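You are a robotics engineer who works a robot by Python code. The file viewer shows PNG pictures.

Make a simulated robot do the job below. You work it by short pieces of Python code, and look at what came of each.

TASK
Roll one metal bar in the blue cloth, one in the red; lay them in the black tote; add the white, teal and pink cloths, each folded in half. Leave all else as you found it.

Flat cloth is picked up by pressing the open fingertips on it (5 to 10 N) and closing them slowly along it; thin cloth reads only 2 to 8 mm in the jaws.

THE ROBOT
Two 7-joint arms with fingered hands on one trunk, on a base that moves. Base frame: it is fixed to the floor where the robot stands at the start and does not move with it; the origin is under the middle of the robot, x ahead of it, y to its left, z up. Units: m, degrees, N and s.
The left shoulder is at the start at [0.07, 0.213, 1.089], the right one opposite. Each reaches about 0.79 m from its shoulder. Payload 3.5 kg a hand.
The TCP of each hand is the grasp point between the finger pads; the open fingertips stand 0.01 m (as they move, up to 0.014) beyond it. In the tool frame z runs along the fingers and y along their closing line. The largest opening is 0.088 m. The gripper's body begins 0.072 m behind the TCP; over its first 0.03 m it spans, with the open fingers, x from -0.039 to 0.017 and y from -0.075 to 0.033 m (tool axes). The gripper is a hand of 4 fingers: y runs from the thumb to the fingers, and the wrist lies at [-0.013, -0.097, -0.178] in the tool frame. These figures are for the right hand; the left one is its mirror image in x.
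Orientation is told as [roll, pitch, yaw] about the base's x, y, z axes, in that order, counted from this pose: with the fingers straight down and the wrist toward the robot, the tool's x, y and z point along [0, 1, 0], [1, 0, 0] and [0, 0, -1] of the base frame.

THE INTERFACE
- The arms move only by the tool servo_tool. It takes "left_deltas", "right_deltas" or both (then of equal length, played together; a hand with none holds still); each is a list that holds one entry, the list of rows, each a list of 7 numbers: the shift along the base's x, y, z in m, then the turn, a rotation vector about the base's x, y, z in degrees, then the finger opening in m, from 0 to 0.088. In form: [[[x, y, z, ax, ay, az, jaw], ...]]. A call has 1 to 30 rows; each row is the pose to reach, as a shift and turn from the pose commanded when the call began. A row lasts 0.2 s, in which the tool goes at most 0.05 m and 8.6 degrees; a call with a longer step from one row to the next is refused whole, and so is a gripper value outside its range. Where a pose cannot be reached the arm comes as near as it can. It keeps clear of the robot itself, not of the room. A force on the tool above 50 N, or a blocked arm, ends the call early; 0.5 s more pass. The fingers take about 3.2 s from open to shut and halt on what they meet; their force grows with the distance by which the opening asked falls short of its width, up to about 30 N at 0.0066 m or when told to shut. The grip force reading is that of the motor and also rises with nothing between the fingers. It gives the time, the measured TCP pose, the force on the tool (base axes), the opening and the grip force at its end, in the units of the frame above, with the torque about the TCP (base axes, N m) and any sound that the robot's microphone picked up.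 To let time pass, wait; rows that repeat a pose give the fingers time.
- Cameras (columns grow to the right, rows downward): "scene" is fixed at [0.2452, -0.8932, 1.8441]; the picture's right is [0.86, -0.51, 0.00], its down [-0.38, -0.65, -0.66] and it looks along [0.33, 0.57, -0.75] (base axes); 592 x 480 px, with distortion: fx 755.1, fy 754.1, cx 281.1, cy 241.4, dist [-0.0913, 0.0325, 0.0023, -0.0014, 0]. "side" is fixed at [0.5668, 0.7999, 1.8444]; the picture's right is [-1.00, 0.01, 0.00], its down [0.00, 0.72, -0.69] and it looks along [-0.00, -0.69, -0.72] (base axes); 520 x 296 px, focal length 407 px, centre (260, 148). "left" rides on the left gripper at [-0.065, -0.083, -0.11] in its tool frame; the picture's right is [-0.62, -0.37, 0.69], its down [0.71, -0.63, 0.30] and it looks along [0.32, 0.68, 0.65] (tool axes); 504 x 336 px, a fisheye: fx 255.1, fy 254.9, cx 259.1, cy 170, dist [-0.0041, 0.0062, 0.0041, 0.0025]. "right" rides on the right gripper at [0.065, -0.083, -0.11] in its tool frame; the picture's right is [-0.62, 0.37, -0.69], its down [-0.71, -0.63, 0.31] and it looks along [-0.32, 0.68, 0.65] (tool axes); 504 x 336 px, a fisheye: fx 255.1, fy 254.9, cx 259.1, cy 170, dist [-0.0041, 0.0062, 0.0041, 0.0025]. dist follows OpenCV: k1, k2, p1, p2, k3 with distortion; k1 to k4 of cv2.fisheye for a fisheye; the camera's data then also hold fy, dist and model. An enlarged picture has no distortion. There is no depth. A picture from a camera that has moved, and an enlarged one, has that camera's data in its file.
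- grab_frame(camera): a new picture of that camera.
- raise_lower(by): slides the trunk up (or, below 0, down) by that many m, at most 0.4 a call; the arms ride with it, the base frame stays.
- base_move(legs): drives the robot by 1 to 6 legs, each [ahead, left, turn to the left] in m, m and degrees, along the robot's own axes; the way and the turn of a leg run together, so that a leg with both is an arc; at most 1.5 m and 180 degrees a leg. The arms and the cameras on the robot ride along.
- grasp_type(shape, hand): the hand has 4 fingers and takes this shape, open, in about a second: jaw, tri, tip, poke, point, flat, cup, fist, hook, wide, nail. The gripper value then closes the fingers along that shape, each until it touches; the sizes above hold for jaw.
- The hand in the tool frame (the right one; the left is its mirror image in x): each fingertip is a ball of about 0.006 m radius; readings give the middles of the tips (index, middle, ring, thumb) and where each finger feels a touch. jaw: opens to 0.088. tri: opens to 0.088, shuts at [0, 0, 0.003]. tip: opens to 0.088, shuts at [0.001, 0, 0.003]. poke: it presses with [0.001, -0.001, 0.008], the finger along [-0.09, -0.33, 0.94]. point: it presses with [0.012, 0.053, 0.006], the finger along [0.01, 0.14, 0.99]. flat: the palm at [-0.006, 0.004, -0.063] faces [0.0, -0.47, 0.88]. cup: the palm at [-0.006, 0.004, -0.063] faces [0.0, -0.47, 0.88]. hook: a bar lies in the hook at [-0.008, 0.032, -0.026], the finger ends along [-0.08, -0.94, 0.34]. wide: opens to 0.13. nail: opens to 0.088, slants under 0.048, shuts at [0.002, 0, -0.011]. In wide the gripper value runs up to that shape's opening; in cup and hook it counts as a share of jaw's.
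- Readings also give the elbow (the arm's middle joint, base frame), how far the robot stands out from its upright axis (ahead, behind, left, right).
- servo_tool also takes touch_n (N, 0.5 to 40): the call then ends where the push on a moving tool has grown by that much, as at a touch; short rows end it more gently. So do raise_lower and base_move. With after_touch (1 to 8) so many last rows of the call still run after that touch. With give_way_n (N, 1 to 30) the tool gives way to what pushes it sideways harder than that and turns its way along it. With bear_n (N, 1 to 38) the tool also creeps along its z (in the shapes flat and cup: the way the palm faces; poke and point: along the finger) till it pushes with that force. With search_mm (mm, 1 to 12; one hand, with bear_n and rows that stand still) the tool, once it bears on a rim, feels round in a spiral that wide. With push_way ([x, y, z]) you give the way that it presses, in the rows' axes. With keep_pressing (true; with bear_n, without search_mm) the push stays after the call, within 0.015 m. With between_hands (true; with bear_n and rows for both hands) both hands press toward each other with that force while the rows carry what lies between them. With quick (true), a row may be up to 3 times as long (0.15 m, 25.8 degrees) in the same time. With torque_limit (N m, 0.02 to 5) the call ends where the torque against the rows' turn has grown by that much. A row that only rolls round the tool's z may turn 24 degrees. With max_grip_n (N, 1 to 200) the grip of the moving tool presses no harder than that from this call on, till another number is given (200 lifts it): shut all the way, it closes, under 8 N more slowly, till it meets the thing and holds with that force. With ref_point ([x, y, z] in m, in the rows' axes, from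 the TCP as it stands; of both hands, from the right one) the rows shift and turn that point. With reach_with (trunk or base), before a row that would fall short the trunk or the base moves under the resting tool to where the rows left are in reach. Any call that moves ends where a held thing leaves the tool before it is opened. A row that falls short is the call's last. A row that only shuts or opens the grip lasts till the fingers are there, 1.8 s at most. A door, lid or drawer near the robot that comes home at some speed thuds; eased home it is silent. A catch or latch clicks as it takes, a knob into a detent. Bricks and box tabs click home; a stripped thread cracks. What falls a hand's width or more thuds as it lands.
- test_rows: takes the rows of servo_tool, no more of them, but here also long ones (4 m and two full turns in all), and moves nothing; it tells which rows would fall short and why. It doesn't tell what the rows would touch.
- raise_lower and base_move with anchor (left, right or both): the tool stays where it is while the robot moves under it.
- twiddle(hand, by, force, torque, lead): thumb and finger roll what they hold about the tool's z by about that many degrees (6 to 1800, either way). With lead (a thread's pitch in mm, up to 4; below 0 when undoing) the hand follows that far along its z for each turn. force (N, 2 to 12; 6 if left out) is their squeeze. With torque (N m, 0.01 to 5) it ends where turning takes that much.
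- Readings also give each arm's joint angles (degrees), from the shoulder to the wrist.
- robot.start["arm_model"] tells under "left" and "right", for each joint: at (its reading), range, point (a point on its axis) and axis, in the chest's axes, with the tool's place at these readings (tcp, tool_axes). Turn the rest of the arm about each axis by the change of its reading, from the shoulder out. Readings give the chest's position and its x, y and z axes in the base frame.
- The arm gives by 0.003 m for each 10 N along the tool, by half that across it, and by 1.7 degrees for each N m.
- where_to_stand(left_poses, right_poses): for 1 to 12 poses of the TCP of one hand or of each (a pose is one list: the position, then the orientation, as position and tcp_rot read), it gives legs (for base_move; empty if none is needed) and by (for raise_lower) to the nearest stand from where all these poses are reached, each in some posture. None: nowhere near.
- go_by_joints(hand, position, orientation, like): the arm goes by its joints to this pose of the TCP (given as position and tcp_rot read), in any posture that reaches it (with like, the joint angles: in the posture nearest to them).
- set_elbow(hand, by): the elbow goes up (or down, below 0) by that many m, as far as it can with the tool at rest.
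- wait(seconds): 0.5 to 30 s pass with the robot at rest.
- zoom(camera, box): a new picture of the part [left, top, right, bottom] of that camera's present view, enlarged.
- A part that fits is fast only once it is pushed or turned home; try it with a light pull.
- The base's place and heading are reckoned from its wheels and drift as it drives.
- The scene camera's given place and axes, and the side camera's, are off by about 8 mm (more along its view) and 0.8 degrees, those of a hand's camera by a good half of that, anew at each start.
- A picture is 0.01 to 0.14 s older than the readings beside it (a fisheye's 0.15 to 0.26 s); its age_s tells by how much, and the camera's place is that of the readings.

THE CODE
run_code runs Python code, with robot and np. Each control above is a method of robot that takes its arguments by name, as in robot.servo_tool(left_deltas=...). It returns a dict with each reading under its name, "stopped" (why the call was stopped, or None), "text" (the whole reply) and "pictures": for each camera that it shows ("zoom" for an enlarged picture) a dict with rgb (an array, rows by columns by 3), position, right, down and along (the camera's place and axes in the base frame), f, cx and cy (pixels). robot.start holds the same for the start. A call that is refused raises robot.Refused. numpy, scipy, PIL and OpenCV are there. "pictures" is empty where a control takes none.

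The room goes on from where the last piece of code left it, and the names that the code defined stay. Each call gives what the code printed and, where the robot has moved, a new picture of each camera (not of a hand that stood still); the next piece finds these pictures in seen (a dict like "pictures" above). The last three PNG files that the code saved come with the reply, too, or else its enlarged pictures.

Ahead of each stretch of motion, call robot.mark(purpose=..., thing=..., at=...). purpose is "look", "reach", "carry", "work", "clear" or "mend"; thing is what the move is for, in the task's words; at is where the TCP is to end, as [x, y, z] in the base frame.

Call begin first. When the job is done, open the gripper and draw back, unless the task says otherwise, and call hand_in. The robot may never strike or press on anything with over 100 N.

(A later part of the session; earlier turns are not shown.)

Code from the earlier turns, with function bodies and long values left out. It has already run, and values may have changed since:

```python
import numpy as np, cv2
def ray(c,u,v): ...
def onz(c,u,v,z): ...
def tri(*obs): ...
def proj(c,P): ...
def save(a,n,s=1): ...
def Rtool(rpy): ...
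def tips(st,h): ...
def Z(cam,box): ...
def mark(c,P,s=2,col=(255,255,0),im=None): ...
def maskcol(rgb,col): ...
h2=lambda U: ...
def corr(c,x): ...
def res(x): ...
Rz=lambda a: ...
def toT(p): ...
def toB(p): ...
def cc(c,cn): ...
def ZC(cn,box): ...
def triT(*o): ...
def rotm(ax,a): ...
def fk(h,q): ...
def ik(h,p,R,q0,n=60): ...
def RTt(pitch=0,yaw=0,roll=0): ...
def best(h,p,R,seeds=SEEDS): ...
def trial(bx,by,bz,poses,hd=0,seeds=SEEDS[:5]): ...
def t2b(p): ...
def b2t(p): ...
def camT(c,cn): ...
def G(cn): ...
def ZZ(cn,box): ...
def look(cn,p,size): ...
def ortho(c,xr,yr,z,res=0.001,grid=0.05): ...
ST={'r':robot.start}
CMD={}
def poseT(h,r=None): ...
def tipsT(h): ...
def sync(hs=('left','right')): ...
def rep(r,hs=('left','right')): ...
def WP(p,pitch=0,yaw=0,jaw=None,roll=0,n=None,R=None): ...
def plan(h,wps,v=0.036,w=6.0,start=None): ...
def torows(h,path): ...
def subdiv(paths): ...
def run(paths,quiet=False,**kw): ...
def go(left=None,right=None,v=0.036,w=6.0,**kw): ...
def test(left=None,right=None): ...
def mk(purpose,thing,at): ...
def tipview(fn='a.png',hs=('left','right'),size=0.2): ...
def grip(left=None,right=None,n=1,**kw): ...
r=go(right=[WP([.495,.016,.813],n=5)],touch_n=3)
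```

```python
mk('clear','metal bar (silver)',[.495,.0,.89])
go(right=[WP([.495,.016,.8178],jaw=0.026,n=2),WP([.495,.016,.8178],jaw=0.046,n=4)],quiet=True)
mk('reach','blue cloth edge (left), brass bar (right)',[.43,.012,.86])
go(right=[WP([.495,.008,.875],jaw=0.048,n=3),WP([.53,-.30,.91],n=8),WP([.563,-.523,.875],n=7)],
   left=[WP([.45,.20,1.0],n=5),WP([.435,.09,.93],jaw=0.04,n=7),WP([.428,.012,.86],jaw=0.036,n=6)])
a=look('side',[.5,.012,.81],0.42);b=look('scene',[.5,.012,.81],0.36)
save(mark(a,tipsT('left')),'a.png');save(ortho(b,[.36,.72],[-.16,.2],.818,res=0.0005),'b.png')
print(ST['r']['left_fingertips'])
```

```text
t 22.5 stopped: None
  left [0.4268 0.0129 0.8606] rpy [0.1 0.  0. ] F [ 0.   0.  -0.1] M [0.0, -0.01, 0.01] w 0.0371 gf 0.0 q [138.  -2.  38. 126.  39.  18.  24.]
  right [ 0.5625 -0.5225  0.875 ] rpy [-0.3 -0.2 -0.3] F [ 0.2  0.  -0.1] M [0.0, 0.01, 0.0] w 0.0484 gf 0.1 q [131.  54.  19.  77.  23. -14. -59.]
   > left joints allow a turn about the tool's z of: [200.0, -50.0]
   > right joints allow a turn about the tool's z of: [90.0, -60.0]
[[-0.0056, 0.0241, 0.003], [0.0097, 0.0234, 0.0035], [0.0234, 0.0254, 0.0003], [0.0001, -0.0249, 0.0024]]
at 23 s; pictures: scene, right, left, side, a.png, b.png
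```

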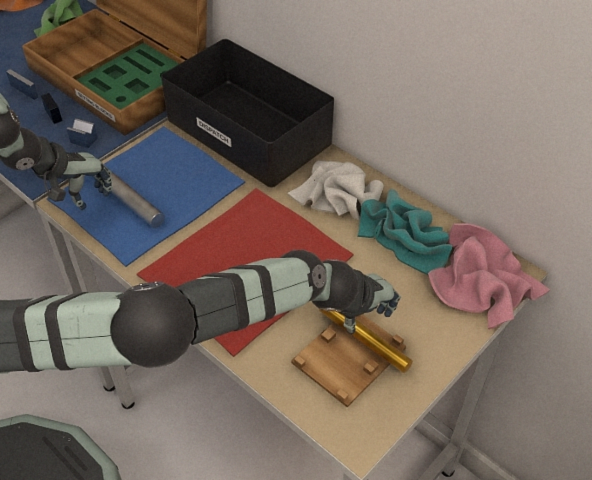

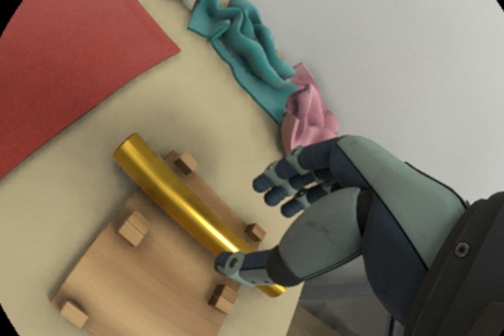

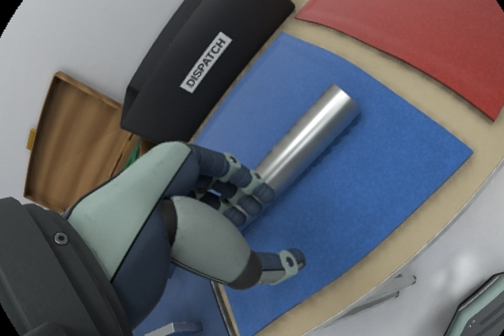

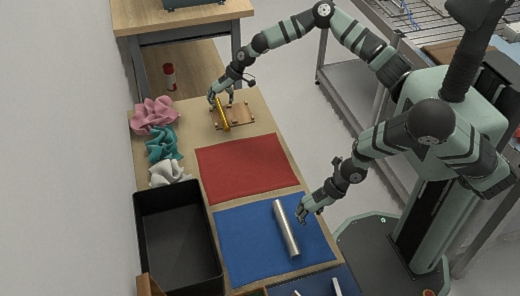

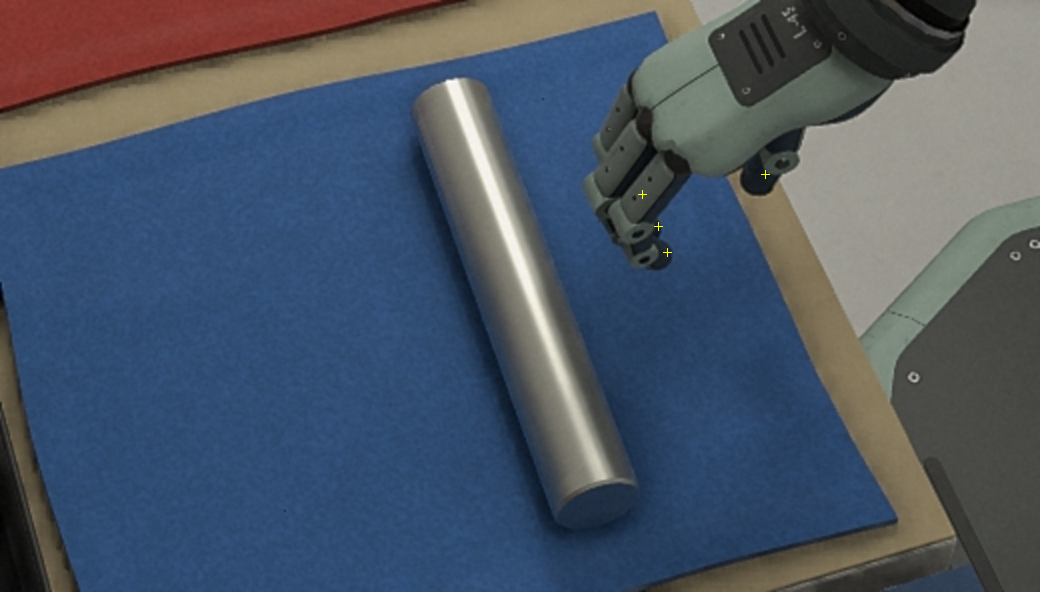

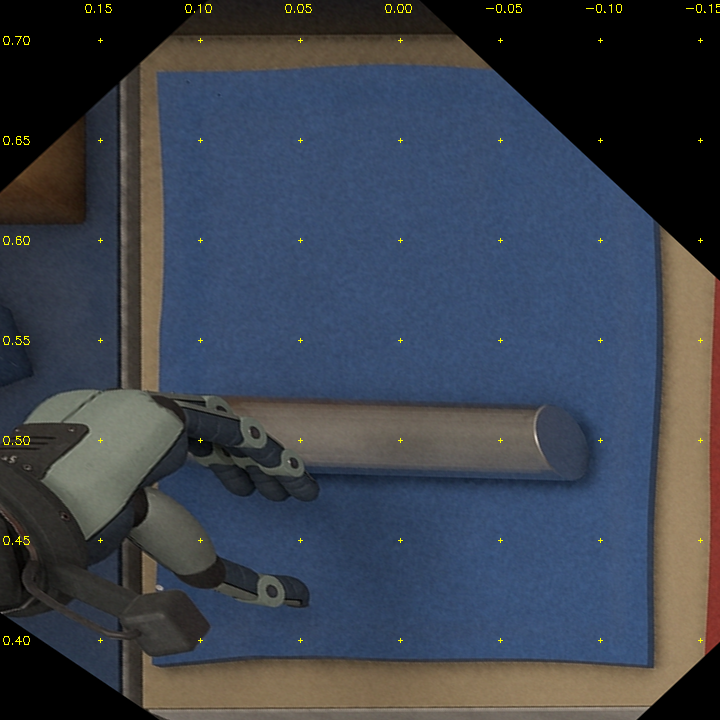

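```python
mk('reach','blue cloth edge',[.424,.006,.811])
go(left=[WP([.424,.006,.822],n=3)],quiet=True)
r=go(left=[WP([.424,.006,.802],n=7)],touch_n=4)
a=look('side',[.44,.012,.81],0.2);save(mark(a,tipsT('left')),'a.png')
save(look('scene',[.44,.012,.81],0.2)['rgb'],'b.png',1.5)
print(r['left_fingertips'])
```

```text
t 25.6 stopped: stopped in row 7 (left hand): the force on the tool changed by as much as was asked; the commanded pose now lies on the row's line, as far along as the tool got
  left [0.4234 0.0072 0.8095] rpy [0.1 0.1 0.4] F [-0.5  0.3  1.4] M [0.02, -0.02, 0.03] w 0.0367 gf 0.1 q [129.  -7.  36. 124.  40.  25.  28.]
   > left joints allow a turn about the tool's z of: [200.0, -50.0]
   > stopped in row 7 (left hand): the force on the tool changed by as much as was asked; the commanded pose now lies on the row's line, as far along as the tool got
[[-0.0056, 0.0241, 0.003], [0.0097, 0.0234, 0.0035], [0.0234, 0.0254, 0.0003], [0.0001, -0.0249, 0.0024]]
at 26 s; pictures: scene, left, side, a.png, b.png
```

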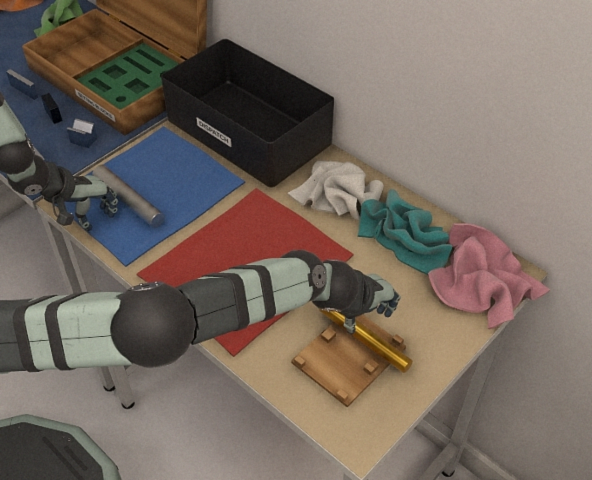

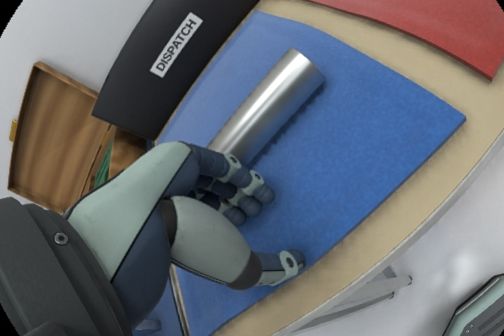

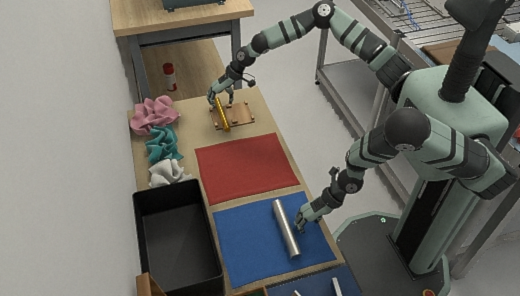

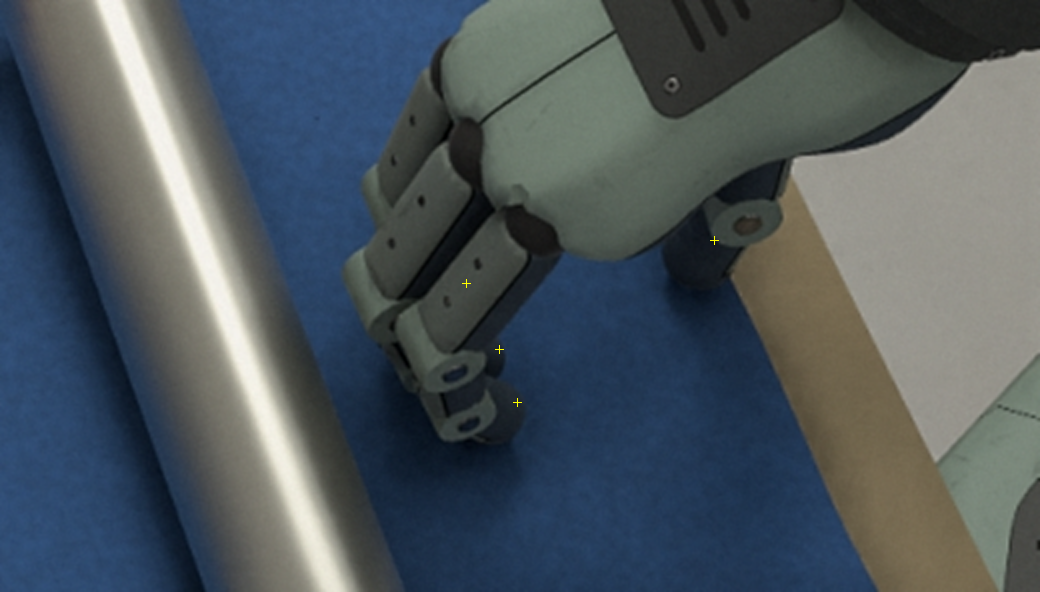

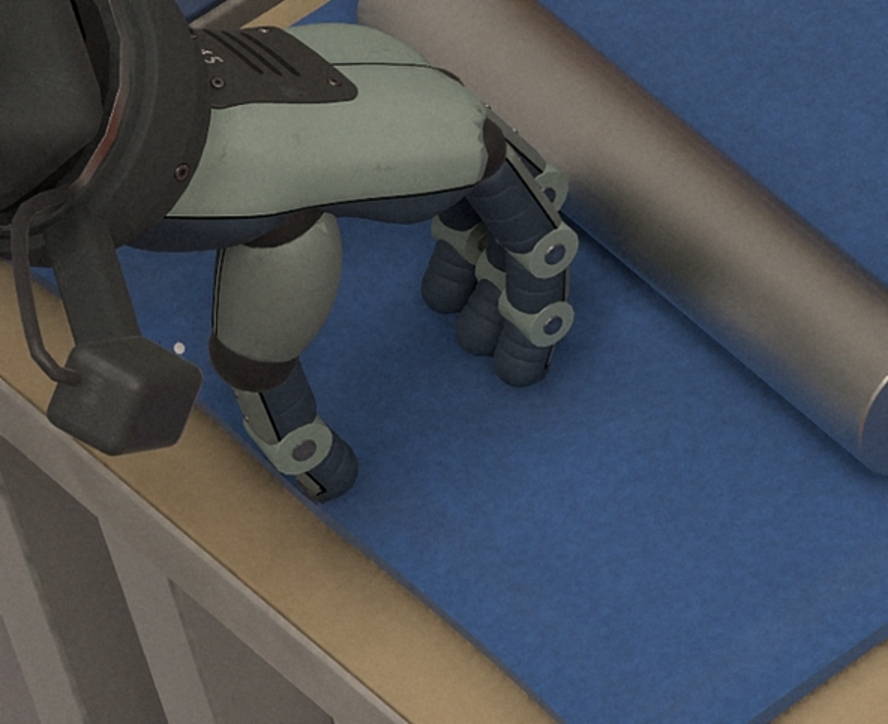

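```python
mk('work','blue cloth: pinch the edge',[.44,.007,.808])
p,R,j=CMD['left']
path=[(p,R,j)]*2+[(p+[0.015*s,0,0],R,j*(1-s)) for s in np.linspace(0,1,11)[1:]]
path+=[path[-1]]*2
r=run({'left':path},bear_n=6)
print(r['left_fingertips'])
def two(p,s1=0.3,s2=0.3,k=1.5):
    save(look('side',p,s1)['rgb'],'a.png',2);save(look('scene',p,s2)['rgb'],'b.png',k)
two([.46,.012,.81],0.36,0.3)
```

```text
t 28.9 stopped: None
  left [0.4359 0.0064 0.8075] rpy [0.1 0.1 0.2] F [-3.9 -0.1  7. ] M [0.05, -0.04, -0.01] w 0.0039 gf 30.3 q [128.  -7.  34. 121.  38.  24.  25.]
   > left_mean force: [-4.57, -1.09, 6.96]
   > right_mean force: [-0.3, 0.06, -0.32]
   > left joints allow a turn about the tool's z of: [200.0, -60.0]
[[-0.0051, 0.0085, 0.0036], [0.0102, 0.0056, 0.0022], [0.0243, 0.0042, 0.0004], [-0.0009, -0.0025, 0.0]]
at 29 s; pictures: scene, left, side, a.png, b.png
```

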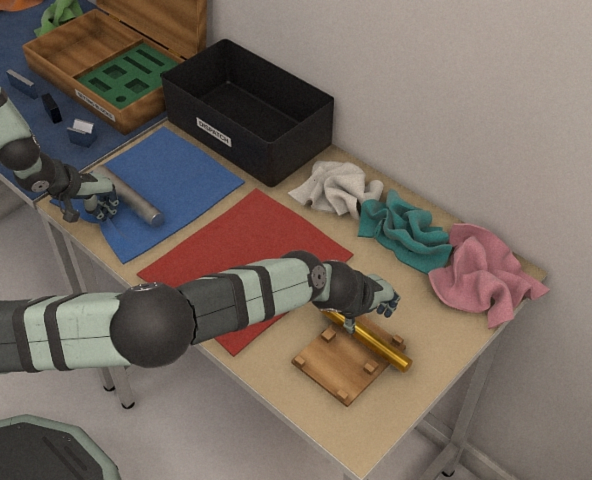

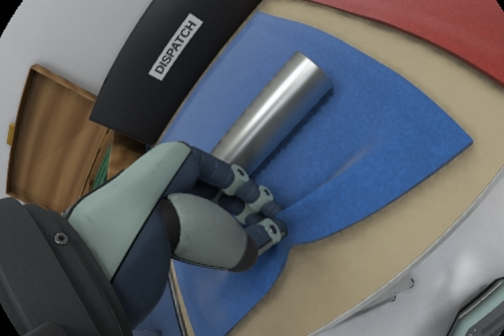

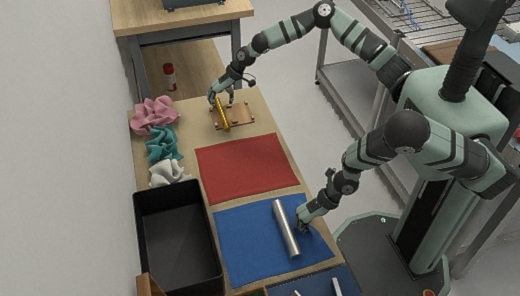

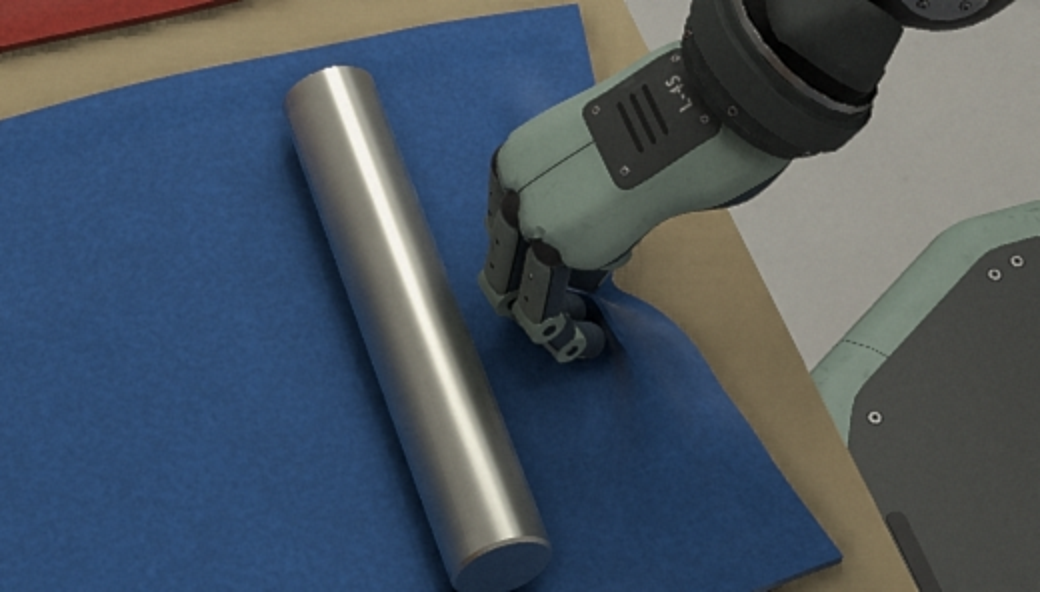

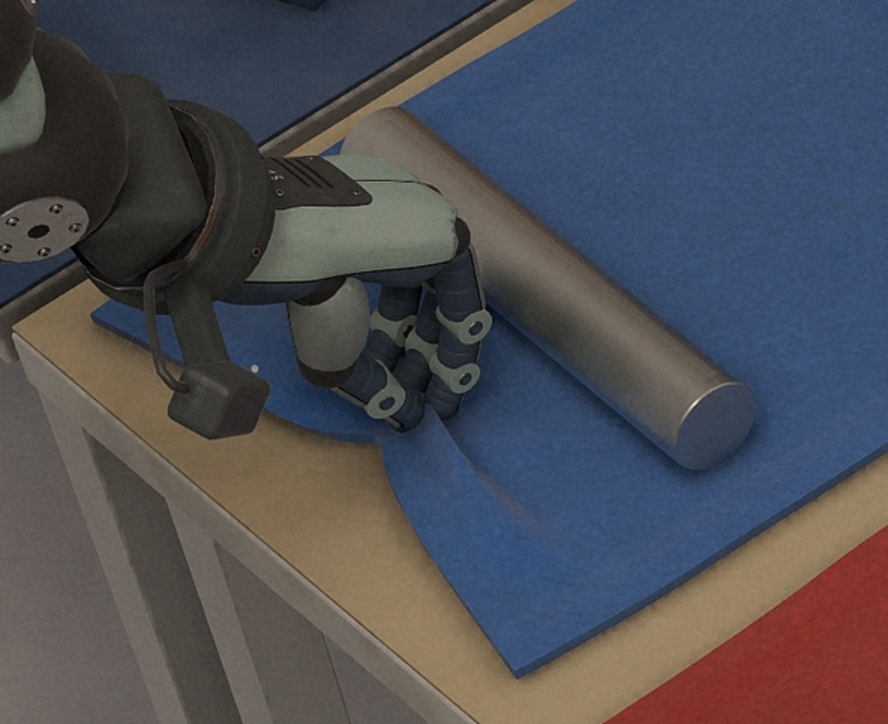

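```python
mk('work','blue cloth: fold the edge over the bar',[.485,.007,.86])
r=go(left=[WP([.443,.007,.832],pitch=3,n=3),WP([.462,.007,.852],pitch=10,n=3),WP([.485,.007,.86],pitch=18,n=3)])
two([.48,.012,.82],0.42,0.34)
```

```text
t 31.4 stopped: None
  left [0.4866 0.0078 0.8583] rpy [ 0.1 18.   0.3] F [-0.5  0.   0.2] M [0.01, -0.08, -0.02] w 0.002 gf 29.6 q [131.  -0.  34.  98.  32. -14.   5.]
   > left joints allow a turn about the tool's z of: [120.0, -40.0]
at 32 s; pictures: scene, left, side, a.png, b.png
```

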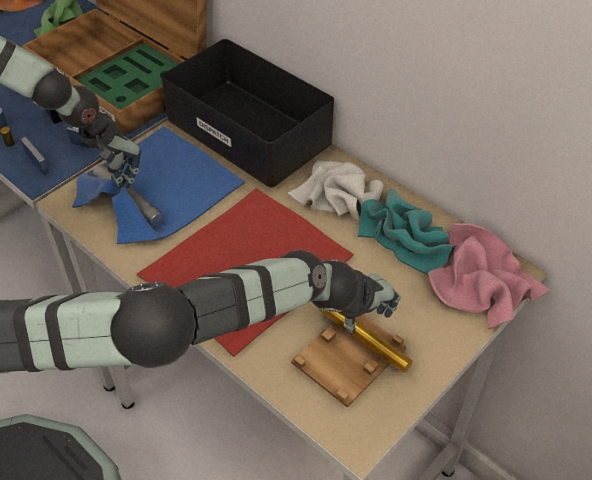

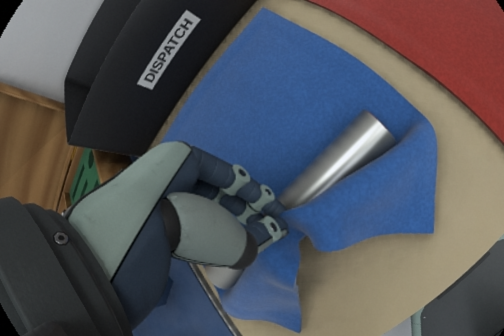

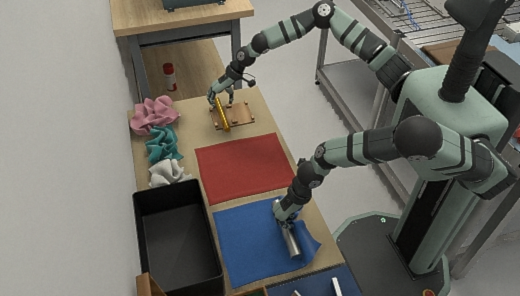

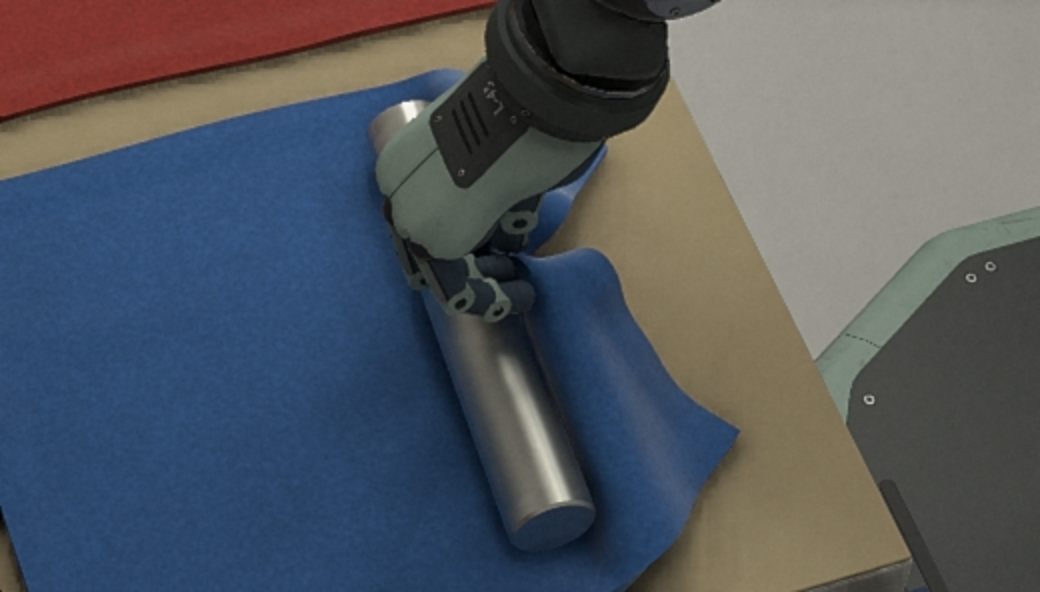

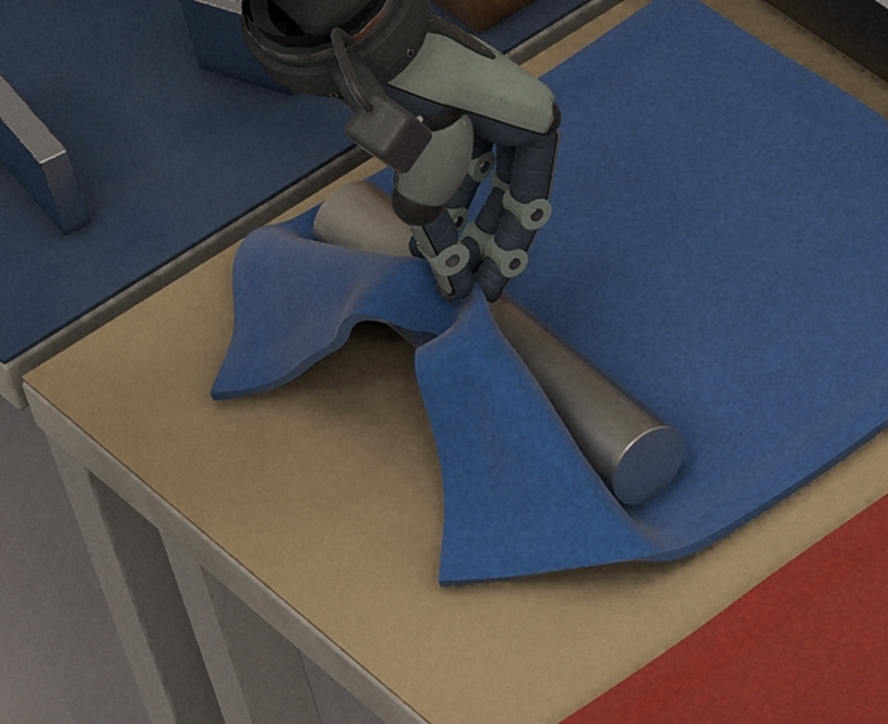

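```python
mk('mend','blue cloth: lay the edge back flat',[.424,.007,.811])
go(left=[WP([.456,.007,.85],pitch=9,n=3),WP([.436,.007,.826],pitch=2,n=3),WP([.43,.007,.8115],n=3),WP([.42,.007,.8105],jaw=0.03,n=6)],
   right=[WP([.565,-.524,.85],n=6),WP([.565,-.524,.8205],jaw=0.044,n=6)])
two([.46,.012,.81],0.42,0.34)
tipview('c.png',hs=('right',),size=0.16)
```

```text
t 35.3 stopped: None
  left [0.4211 0.008  0.8083] rpy [0.  0.2 0.1] F [-1.5 -0.1  1.2] M [0.06, -0.06, 0.03] w 0.0331 gf 0.0 q [130.  -8.  35. 124.  39.  25.  28.]
  right [ 0.5648 -0.5237  0.8204] rpy [-0.2 -0.1 -0.3] F [-0.3  0.1 -0.3] M [0.01, -0.04, -0.01] w 0.0449 gf 0.0 q [121.  54.  20.  74.  16. -11. -58.]
   > left joints allow a turn about the tool's z of: [200.0, -50.0]
   > right joints allow a turn about the tool's z of: [90.0, -50.0]
at 36 s; pictures: scene, right, left, side, a.png, b.png, c.png
```

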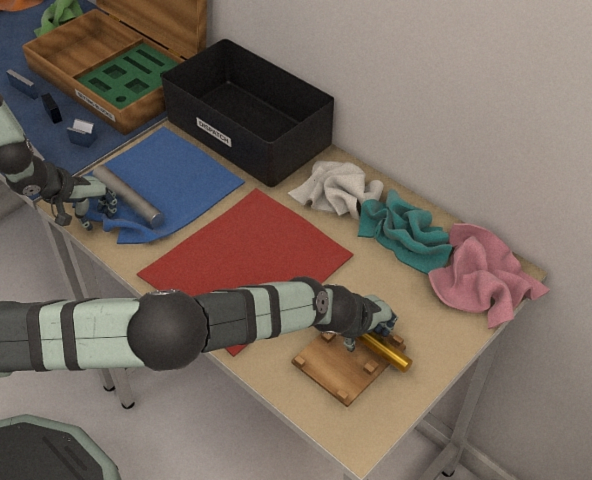

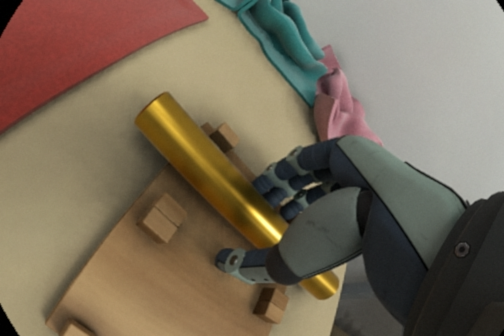

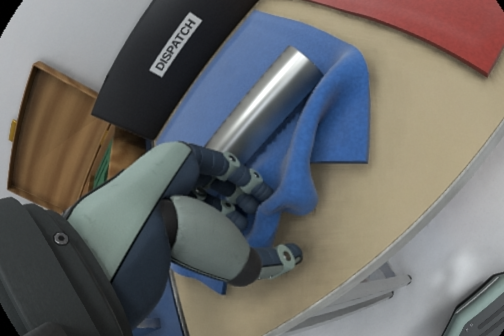

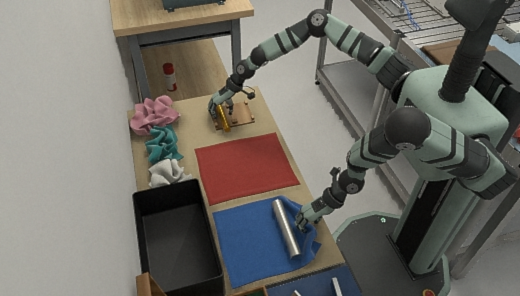

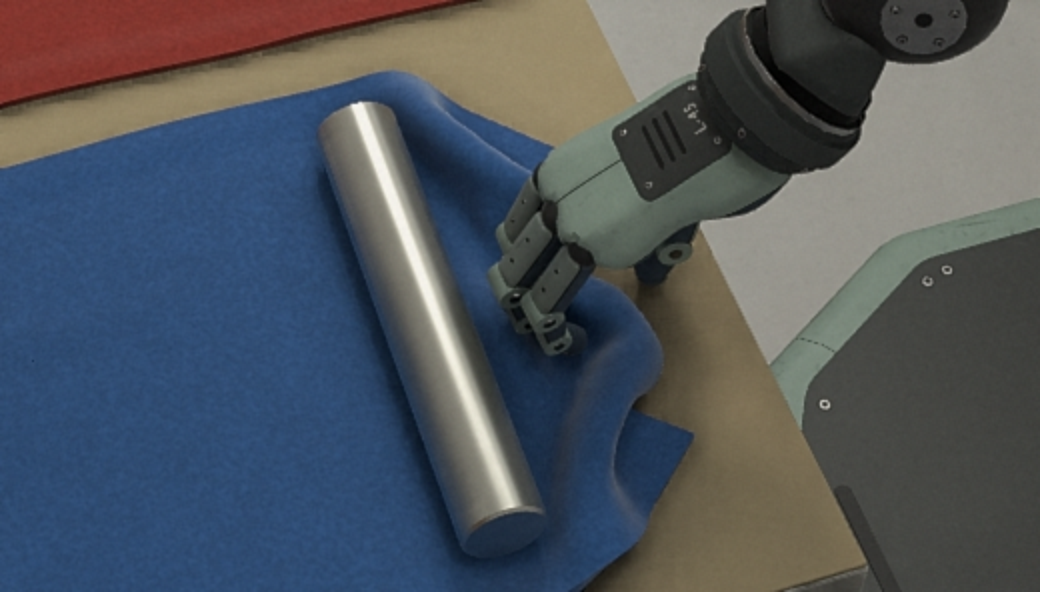

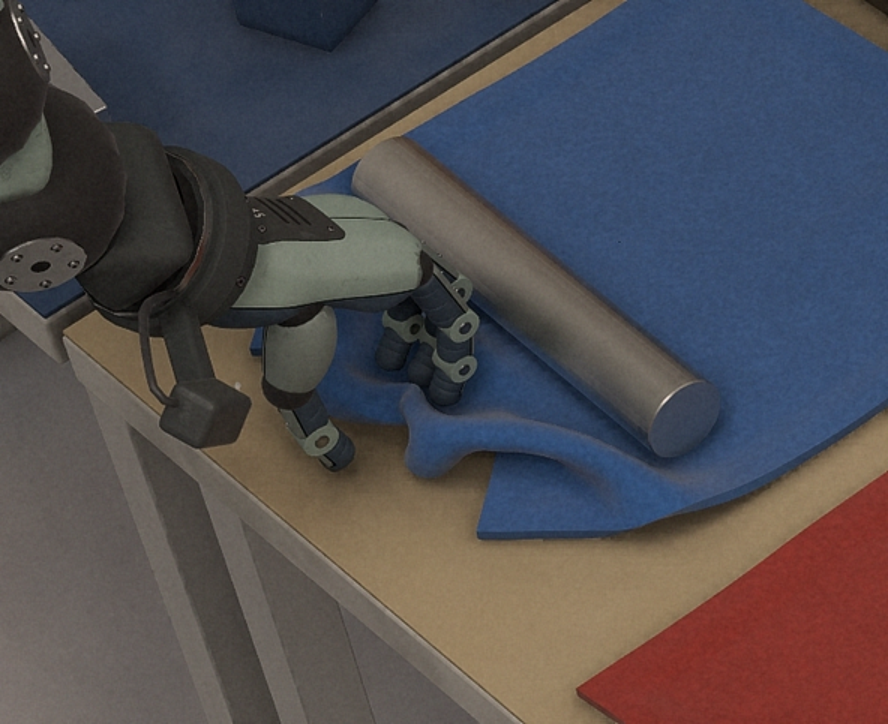

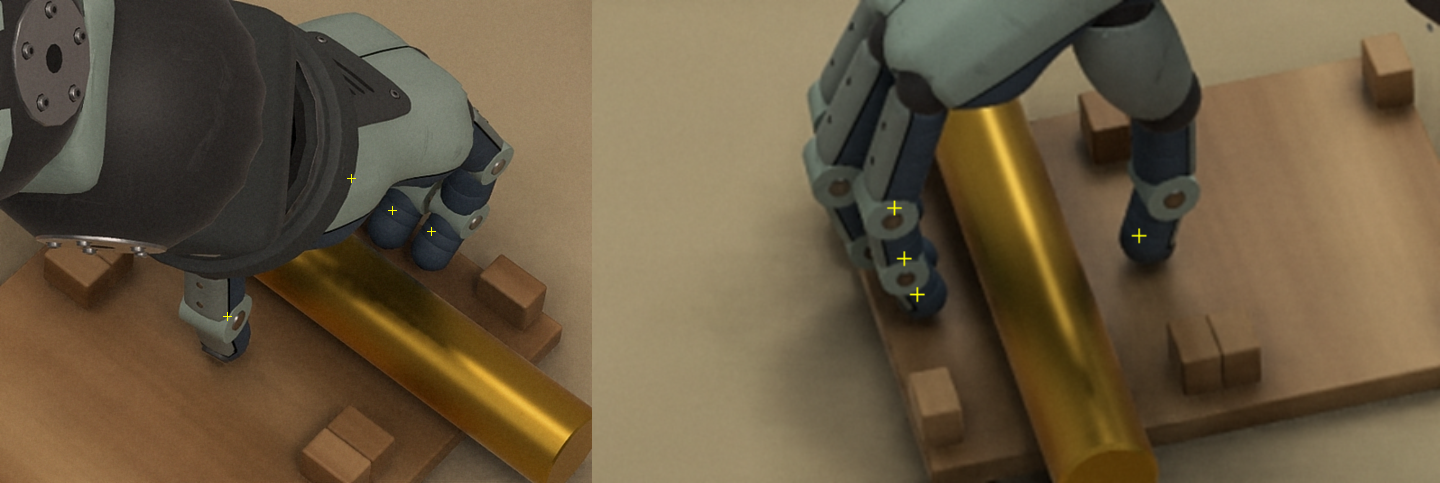

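```python
mk('reach','metal bar (brass)',[.565,-.524,.8205])
r=grip(right=0.008)
mk('carry','metal bar (brass) to the red cloth',[.475,-.262,.816])
go(right=[WP([.562,-.518,.868],n=4),WP([.49,-.30,.868],n=6),WP([.475,-.262,.83],n=3)],
   left=[WP([.42,.012,.85],n=3),WP([.41,.11,.885],yaw=-20,n=10)])
print(ST['r']['right_touch'])
save(ortho(look('scene',[.52,-.15,.80],0.66),[.36,.72],[-.42,.16],.802,res=0.0005),'a.png')
save(ortho(look('side',[.48,-.1,.80],0.8),[.36,.72],[-.42,.16],.802,res=0.0005),'b.png')
tipview('c.png',hs=('right',),size=0.3)
```

```text
t 37.8 stopped: None
  right [ 0.5638 -0.5233  0.8183] rpy [-0.2  0.  -0.4] F [ 0.2  1.  -5.6] M [-0.09, 0.03, 0.0] w 0.0135 gf 25.3 q [121.  54.  20.  75.  16. -11. -58.]
   > left_mean force: [0.43, 0.22, 1.81]
   > right_mean force: [0.14, 0.2, -0.18]
   > right_touch: [[0.0121, 0.0089, -0.005], [-0.0085, 0.0084, 0.0024], [-0.0242, 0.013, -0.001], [-0.0012, -0.0099, -0.005]]
   > right joints allow a turn about the tool's z of: [90.0, -50.0]
t 42.0 stopped: None
  left [0.4116 0.1112 0.8829] rpy [ -0.1   0.2 -19.8] F [-0.4  0.2  0.2] M [0.0, -0.05, 0.01] w 0.0276 gf 0.1 q [146.  30.  22. 136.  21.  19. -27.]
  right [ 0.474  -0.2599  0.8317] rpy [-0.2  0.1 -0.3] F [ 0.2  1.6 -3.8] M [0.01, -0.01, 0.03] w 0.0103 gf 14.1 q [129.  35.  32. 122.  37.  25. -17.]
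   > right_touch: [[0.0062, 0.0128, -0.0113], [-0.0088, 0.0063, -0.0017], [-0.0232, 0.0089, -0.0026], [0.0009, -0.0114, -0.0091]]
   > left joints allow a turn about the tool's z of: [180.0, -230.0]
   > right joints allow a turn about the tool's z of: [210.0, -220.0]
[[0.0062, 0.0128, -0.0113], [-0.0088, 0.0063, -0.0017], [-0.0232, 0.0089, -0.0026], [0.0009, -0.0114, -0.0091]]
at 42 s; pictures: scene, right, left, side, a.png, b.png, c.png
```

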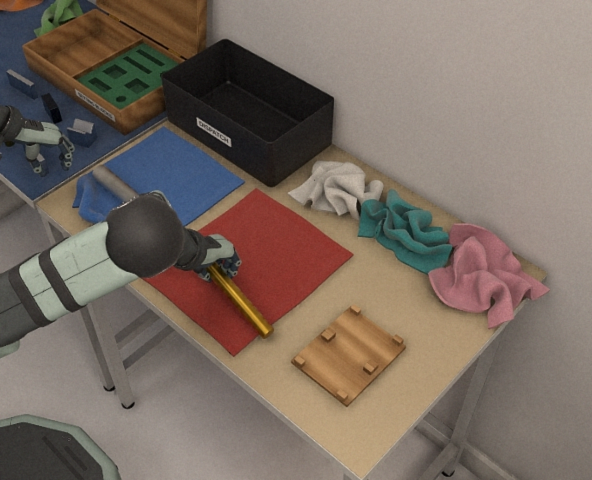

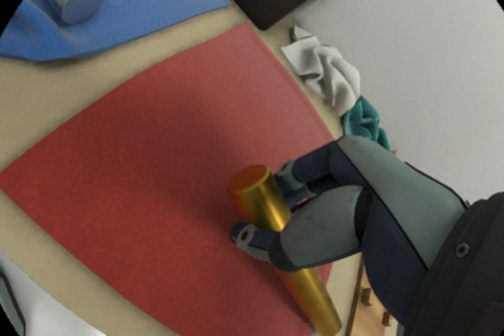

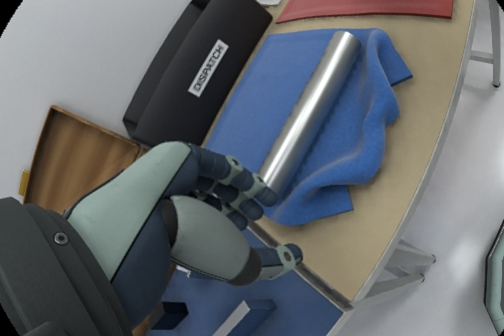

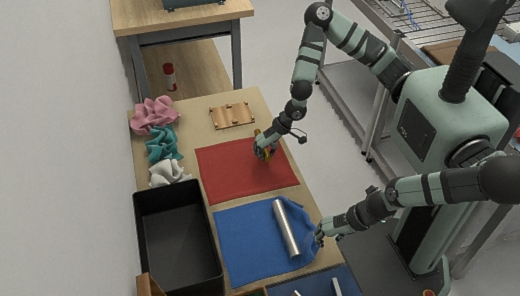

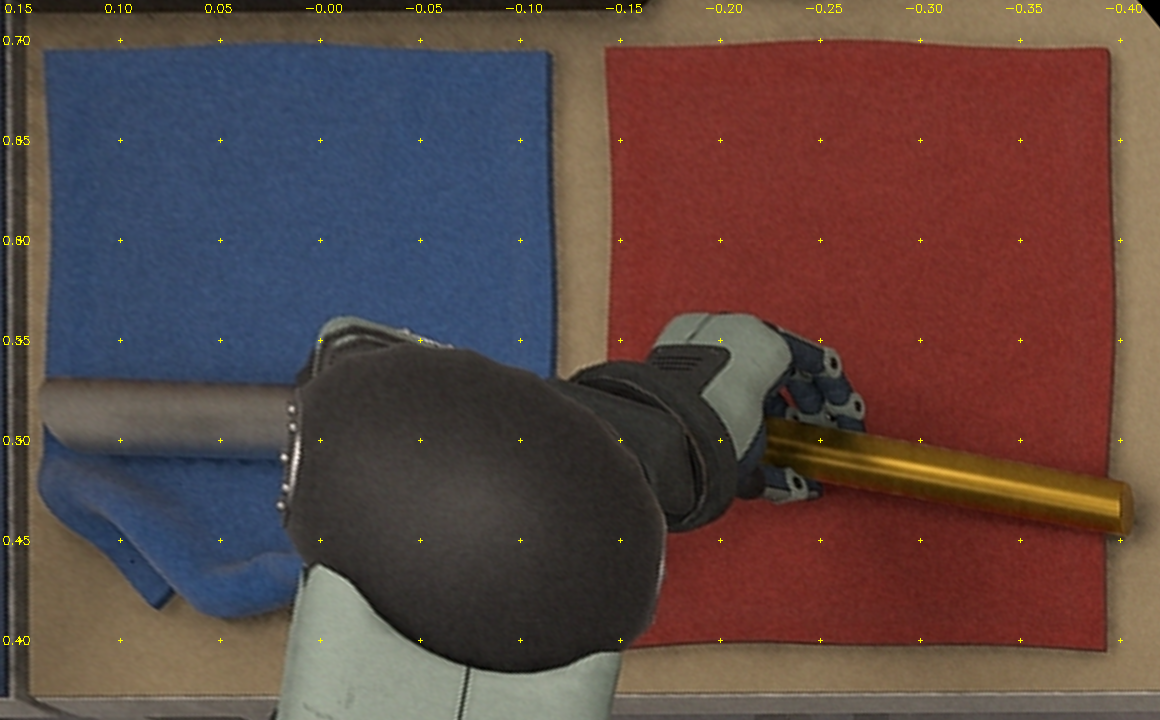

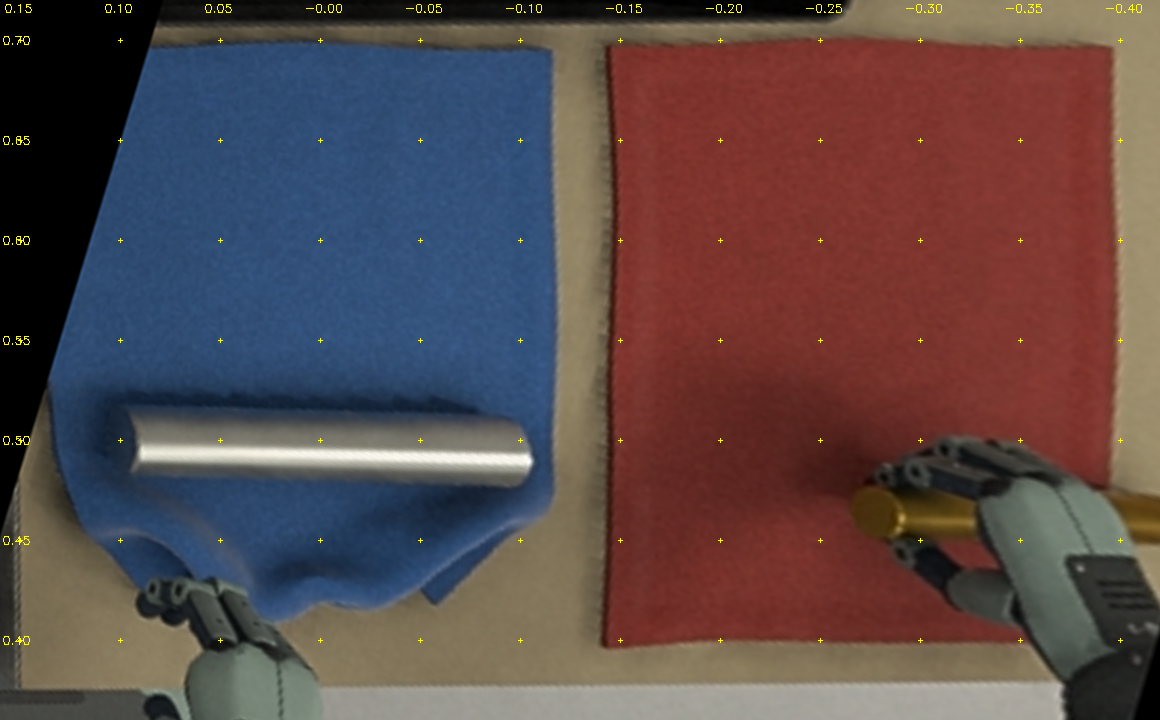

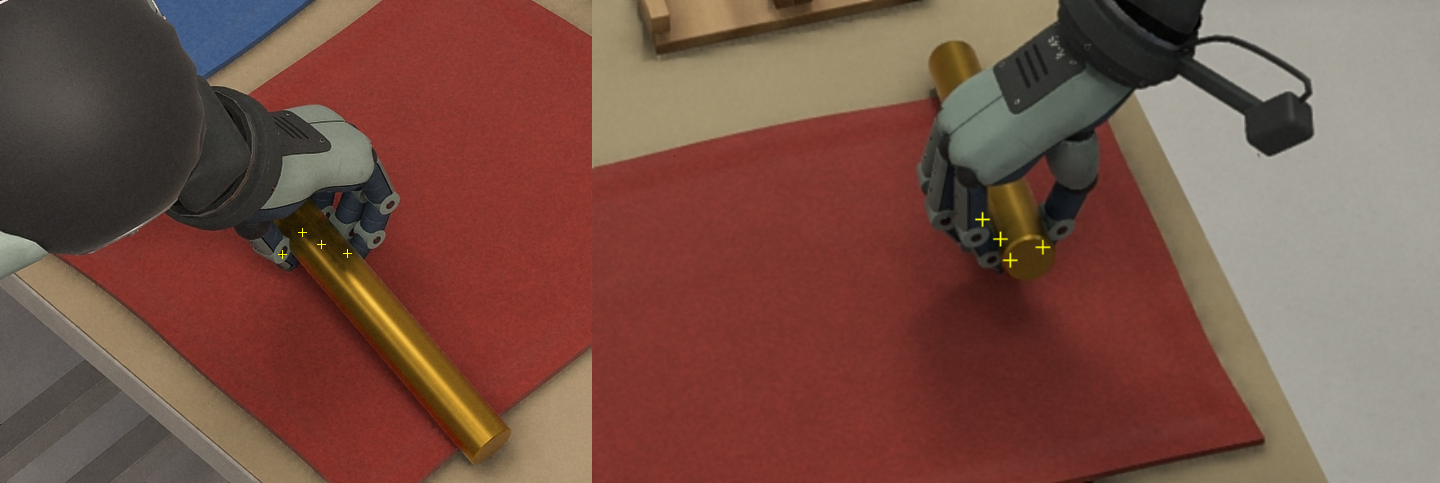

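```python
mk('mend','metal bar (brass): set it down and grip its middle',[.472,-.315,.818])
r=go(right=[WP([.474,-.262,.8135],n=5)],touch_n=6)
p=CMD['right'][0]
go(right=[WP(p,jaw=0.042,n=7)])
a=look('scene',[.47,-.3,.81],0.3);b=look('side',[.47,-.3,.81],0.36)
save(mark(a,tipsT('right')),'a.png');save(mark(b,tipsT('right')),'b.png')
save(ortho(a,[.38,.62],[-.45,-.12],.814,res=0.0005),'c.png')
```

```text
t 44.3 stopped: None
  right [ 0.4731 -0.2609  0.8139] rpy [-0.2  0.2 -0.4] F [ 0.1  2.  -3.6] M [-0.06, 0.0, -0.03] w 0.0061 gf 2.5 q [126.  35.  31. 121.  35.  28. -18.]
   > right_touch: [[0.0057, 0.0128, -0.0119], [-0.0102, 0.0066, -0.0026], [-0.0233, 0.0078, -0.0037], [0.0008, -0.0108, -0.0097]]
   > right joints allow a turn about the tool's z of: [210.0, -220.0]
t 46.9 stopped: None
  right [ 0.4728 -0.262   0.8139] rpy [-0.2  0.1 -0.4] F [-0.1  0.1  0.6] M [-0.03, 0.01, 0.0] w 0.041 gf 0.1 q [126.  35.  31. 121.  35.  28. -18.]
   > left_mean force: [-0.3, -0.14, 0.09]
   > right_mean force: [-0.22, 0.5, -1.06]
   > right joints allow a turn about the tool's z of: [210.0, -220.0]
at 47 s; pictures: scene, right, side, a.png, b.png, c.png
```

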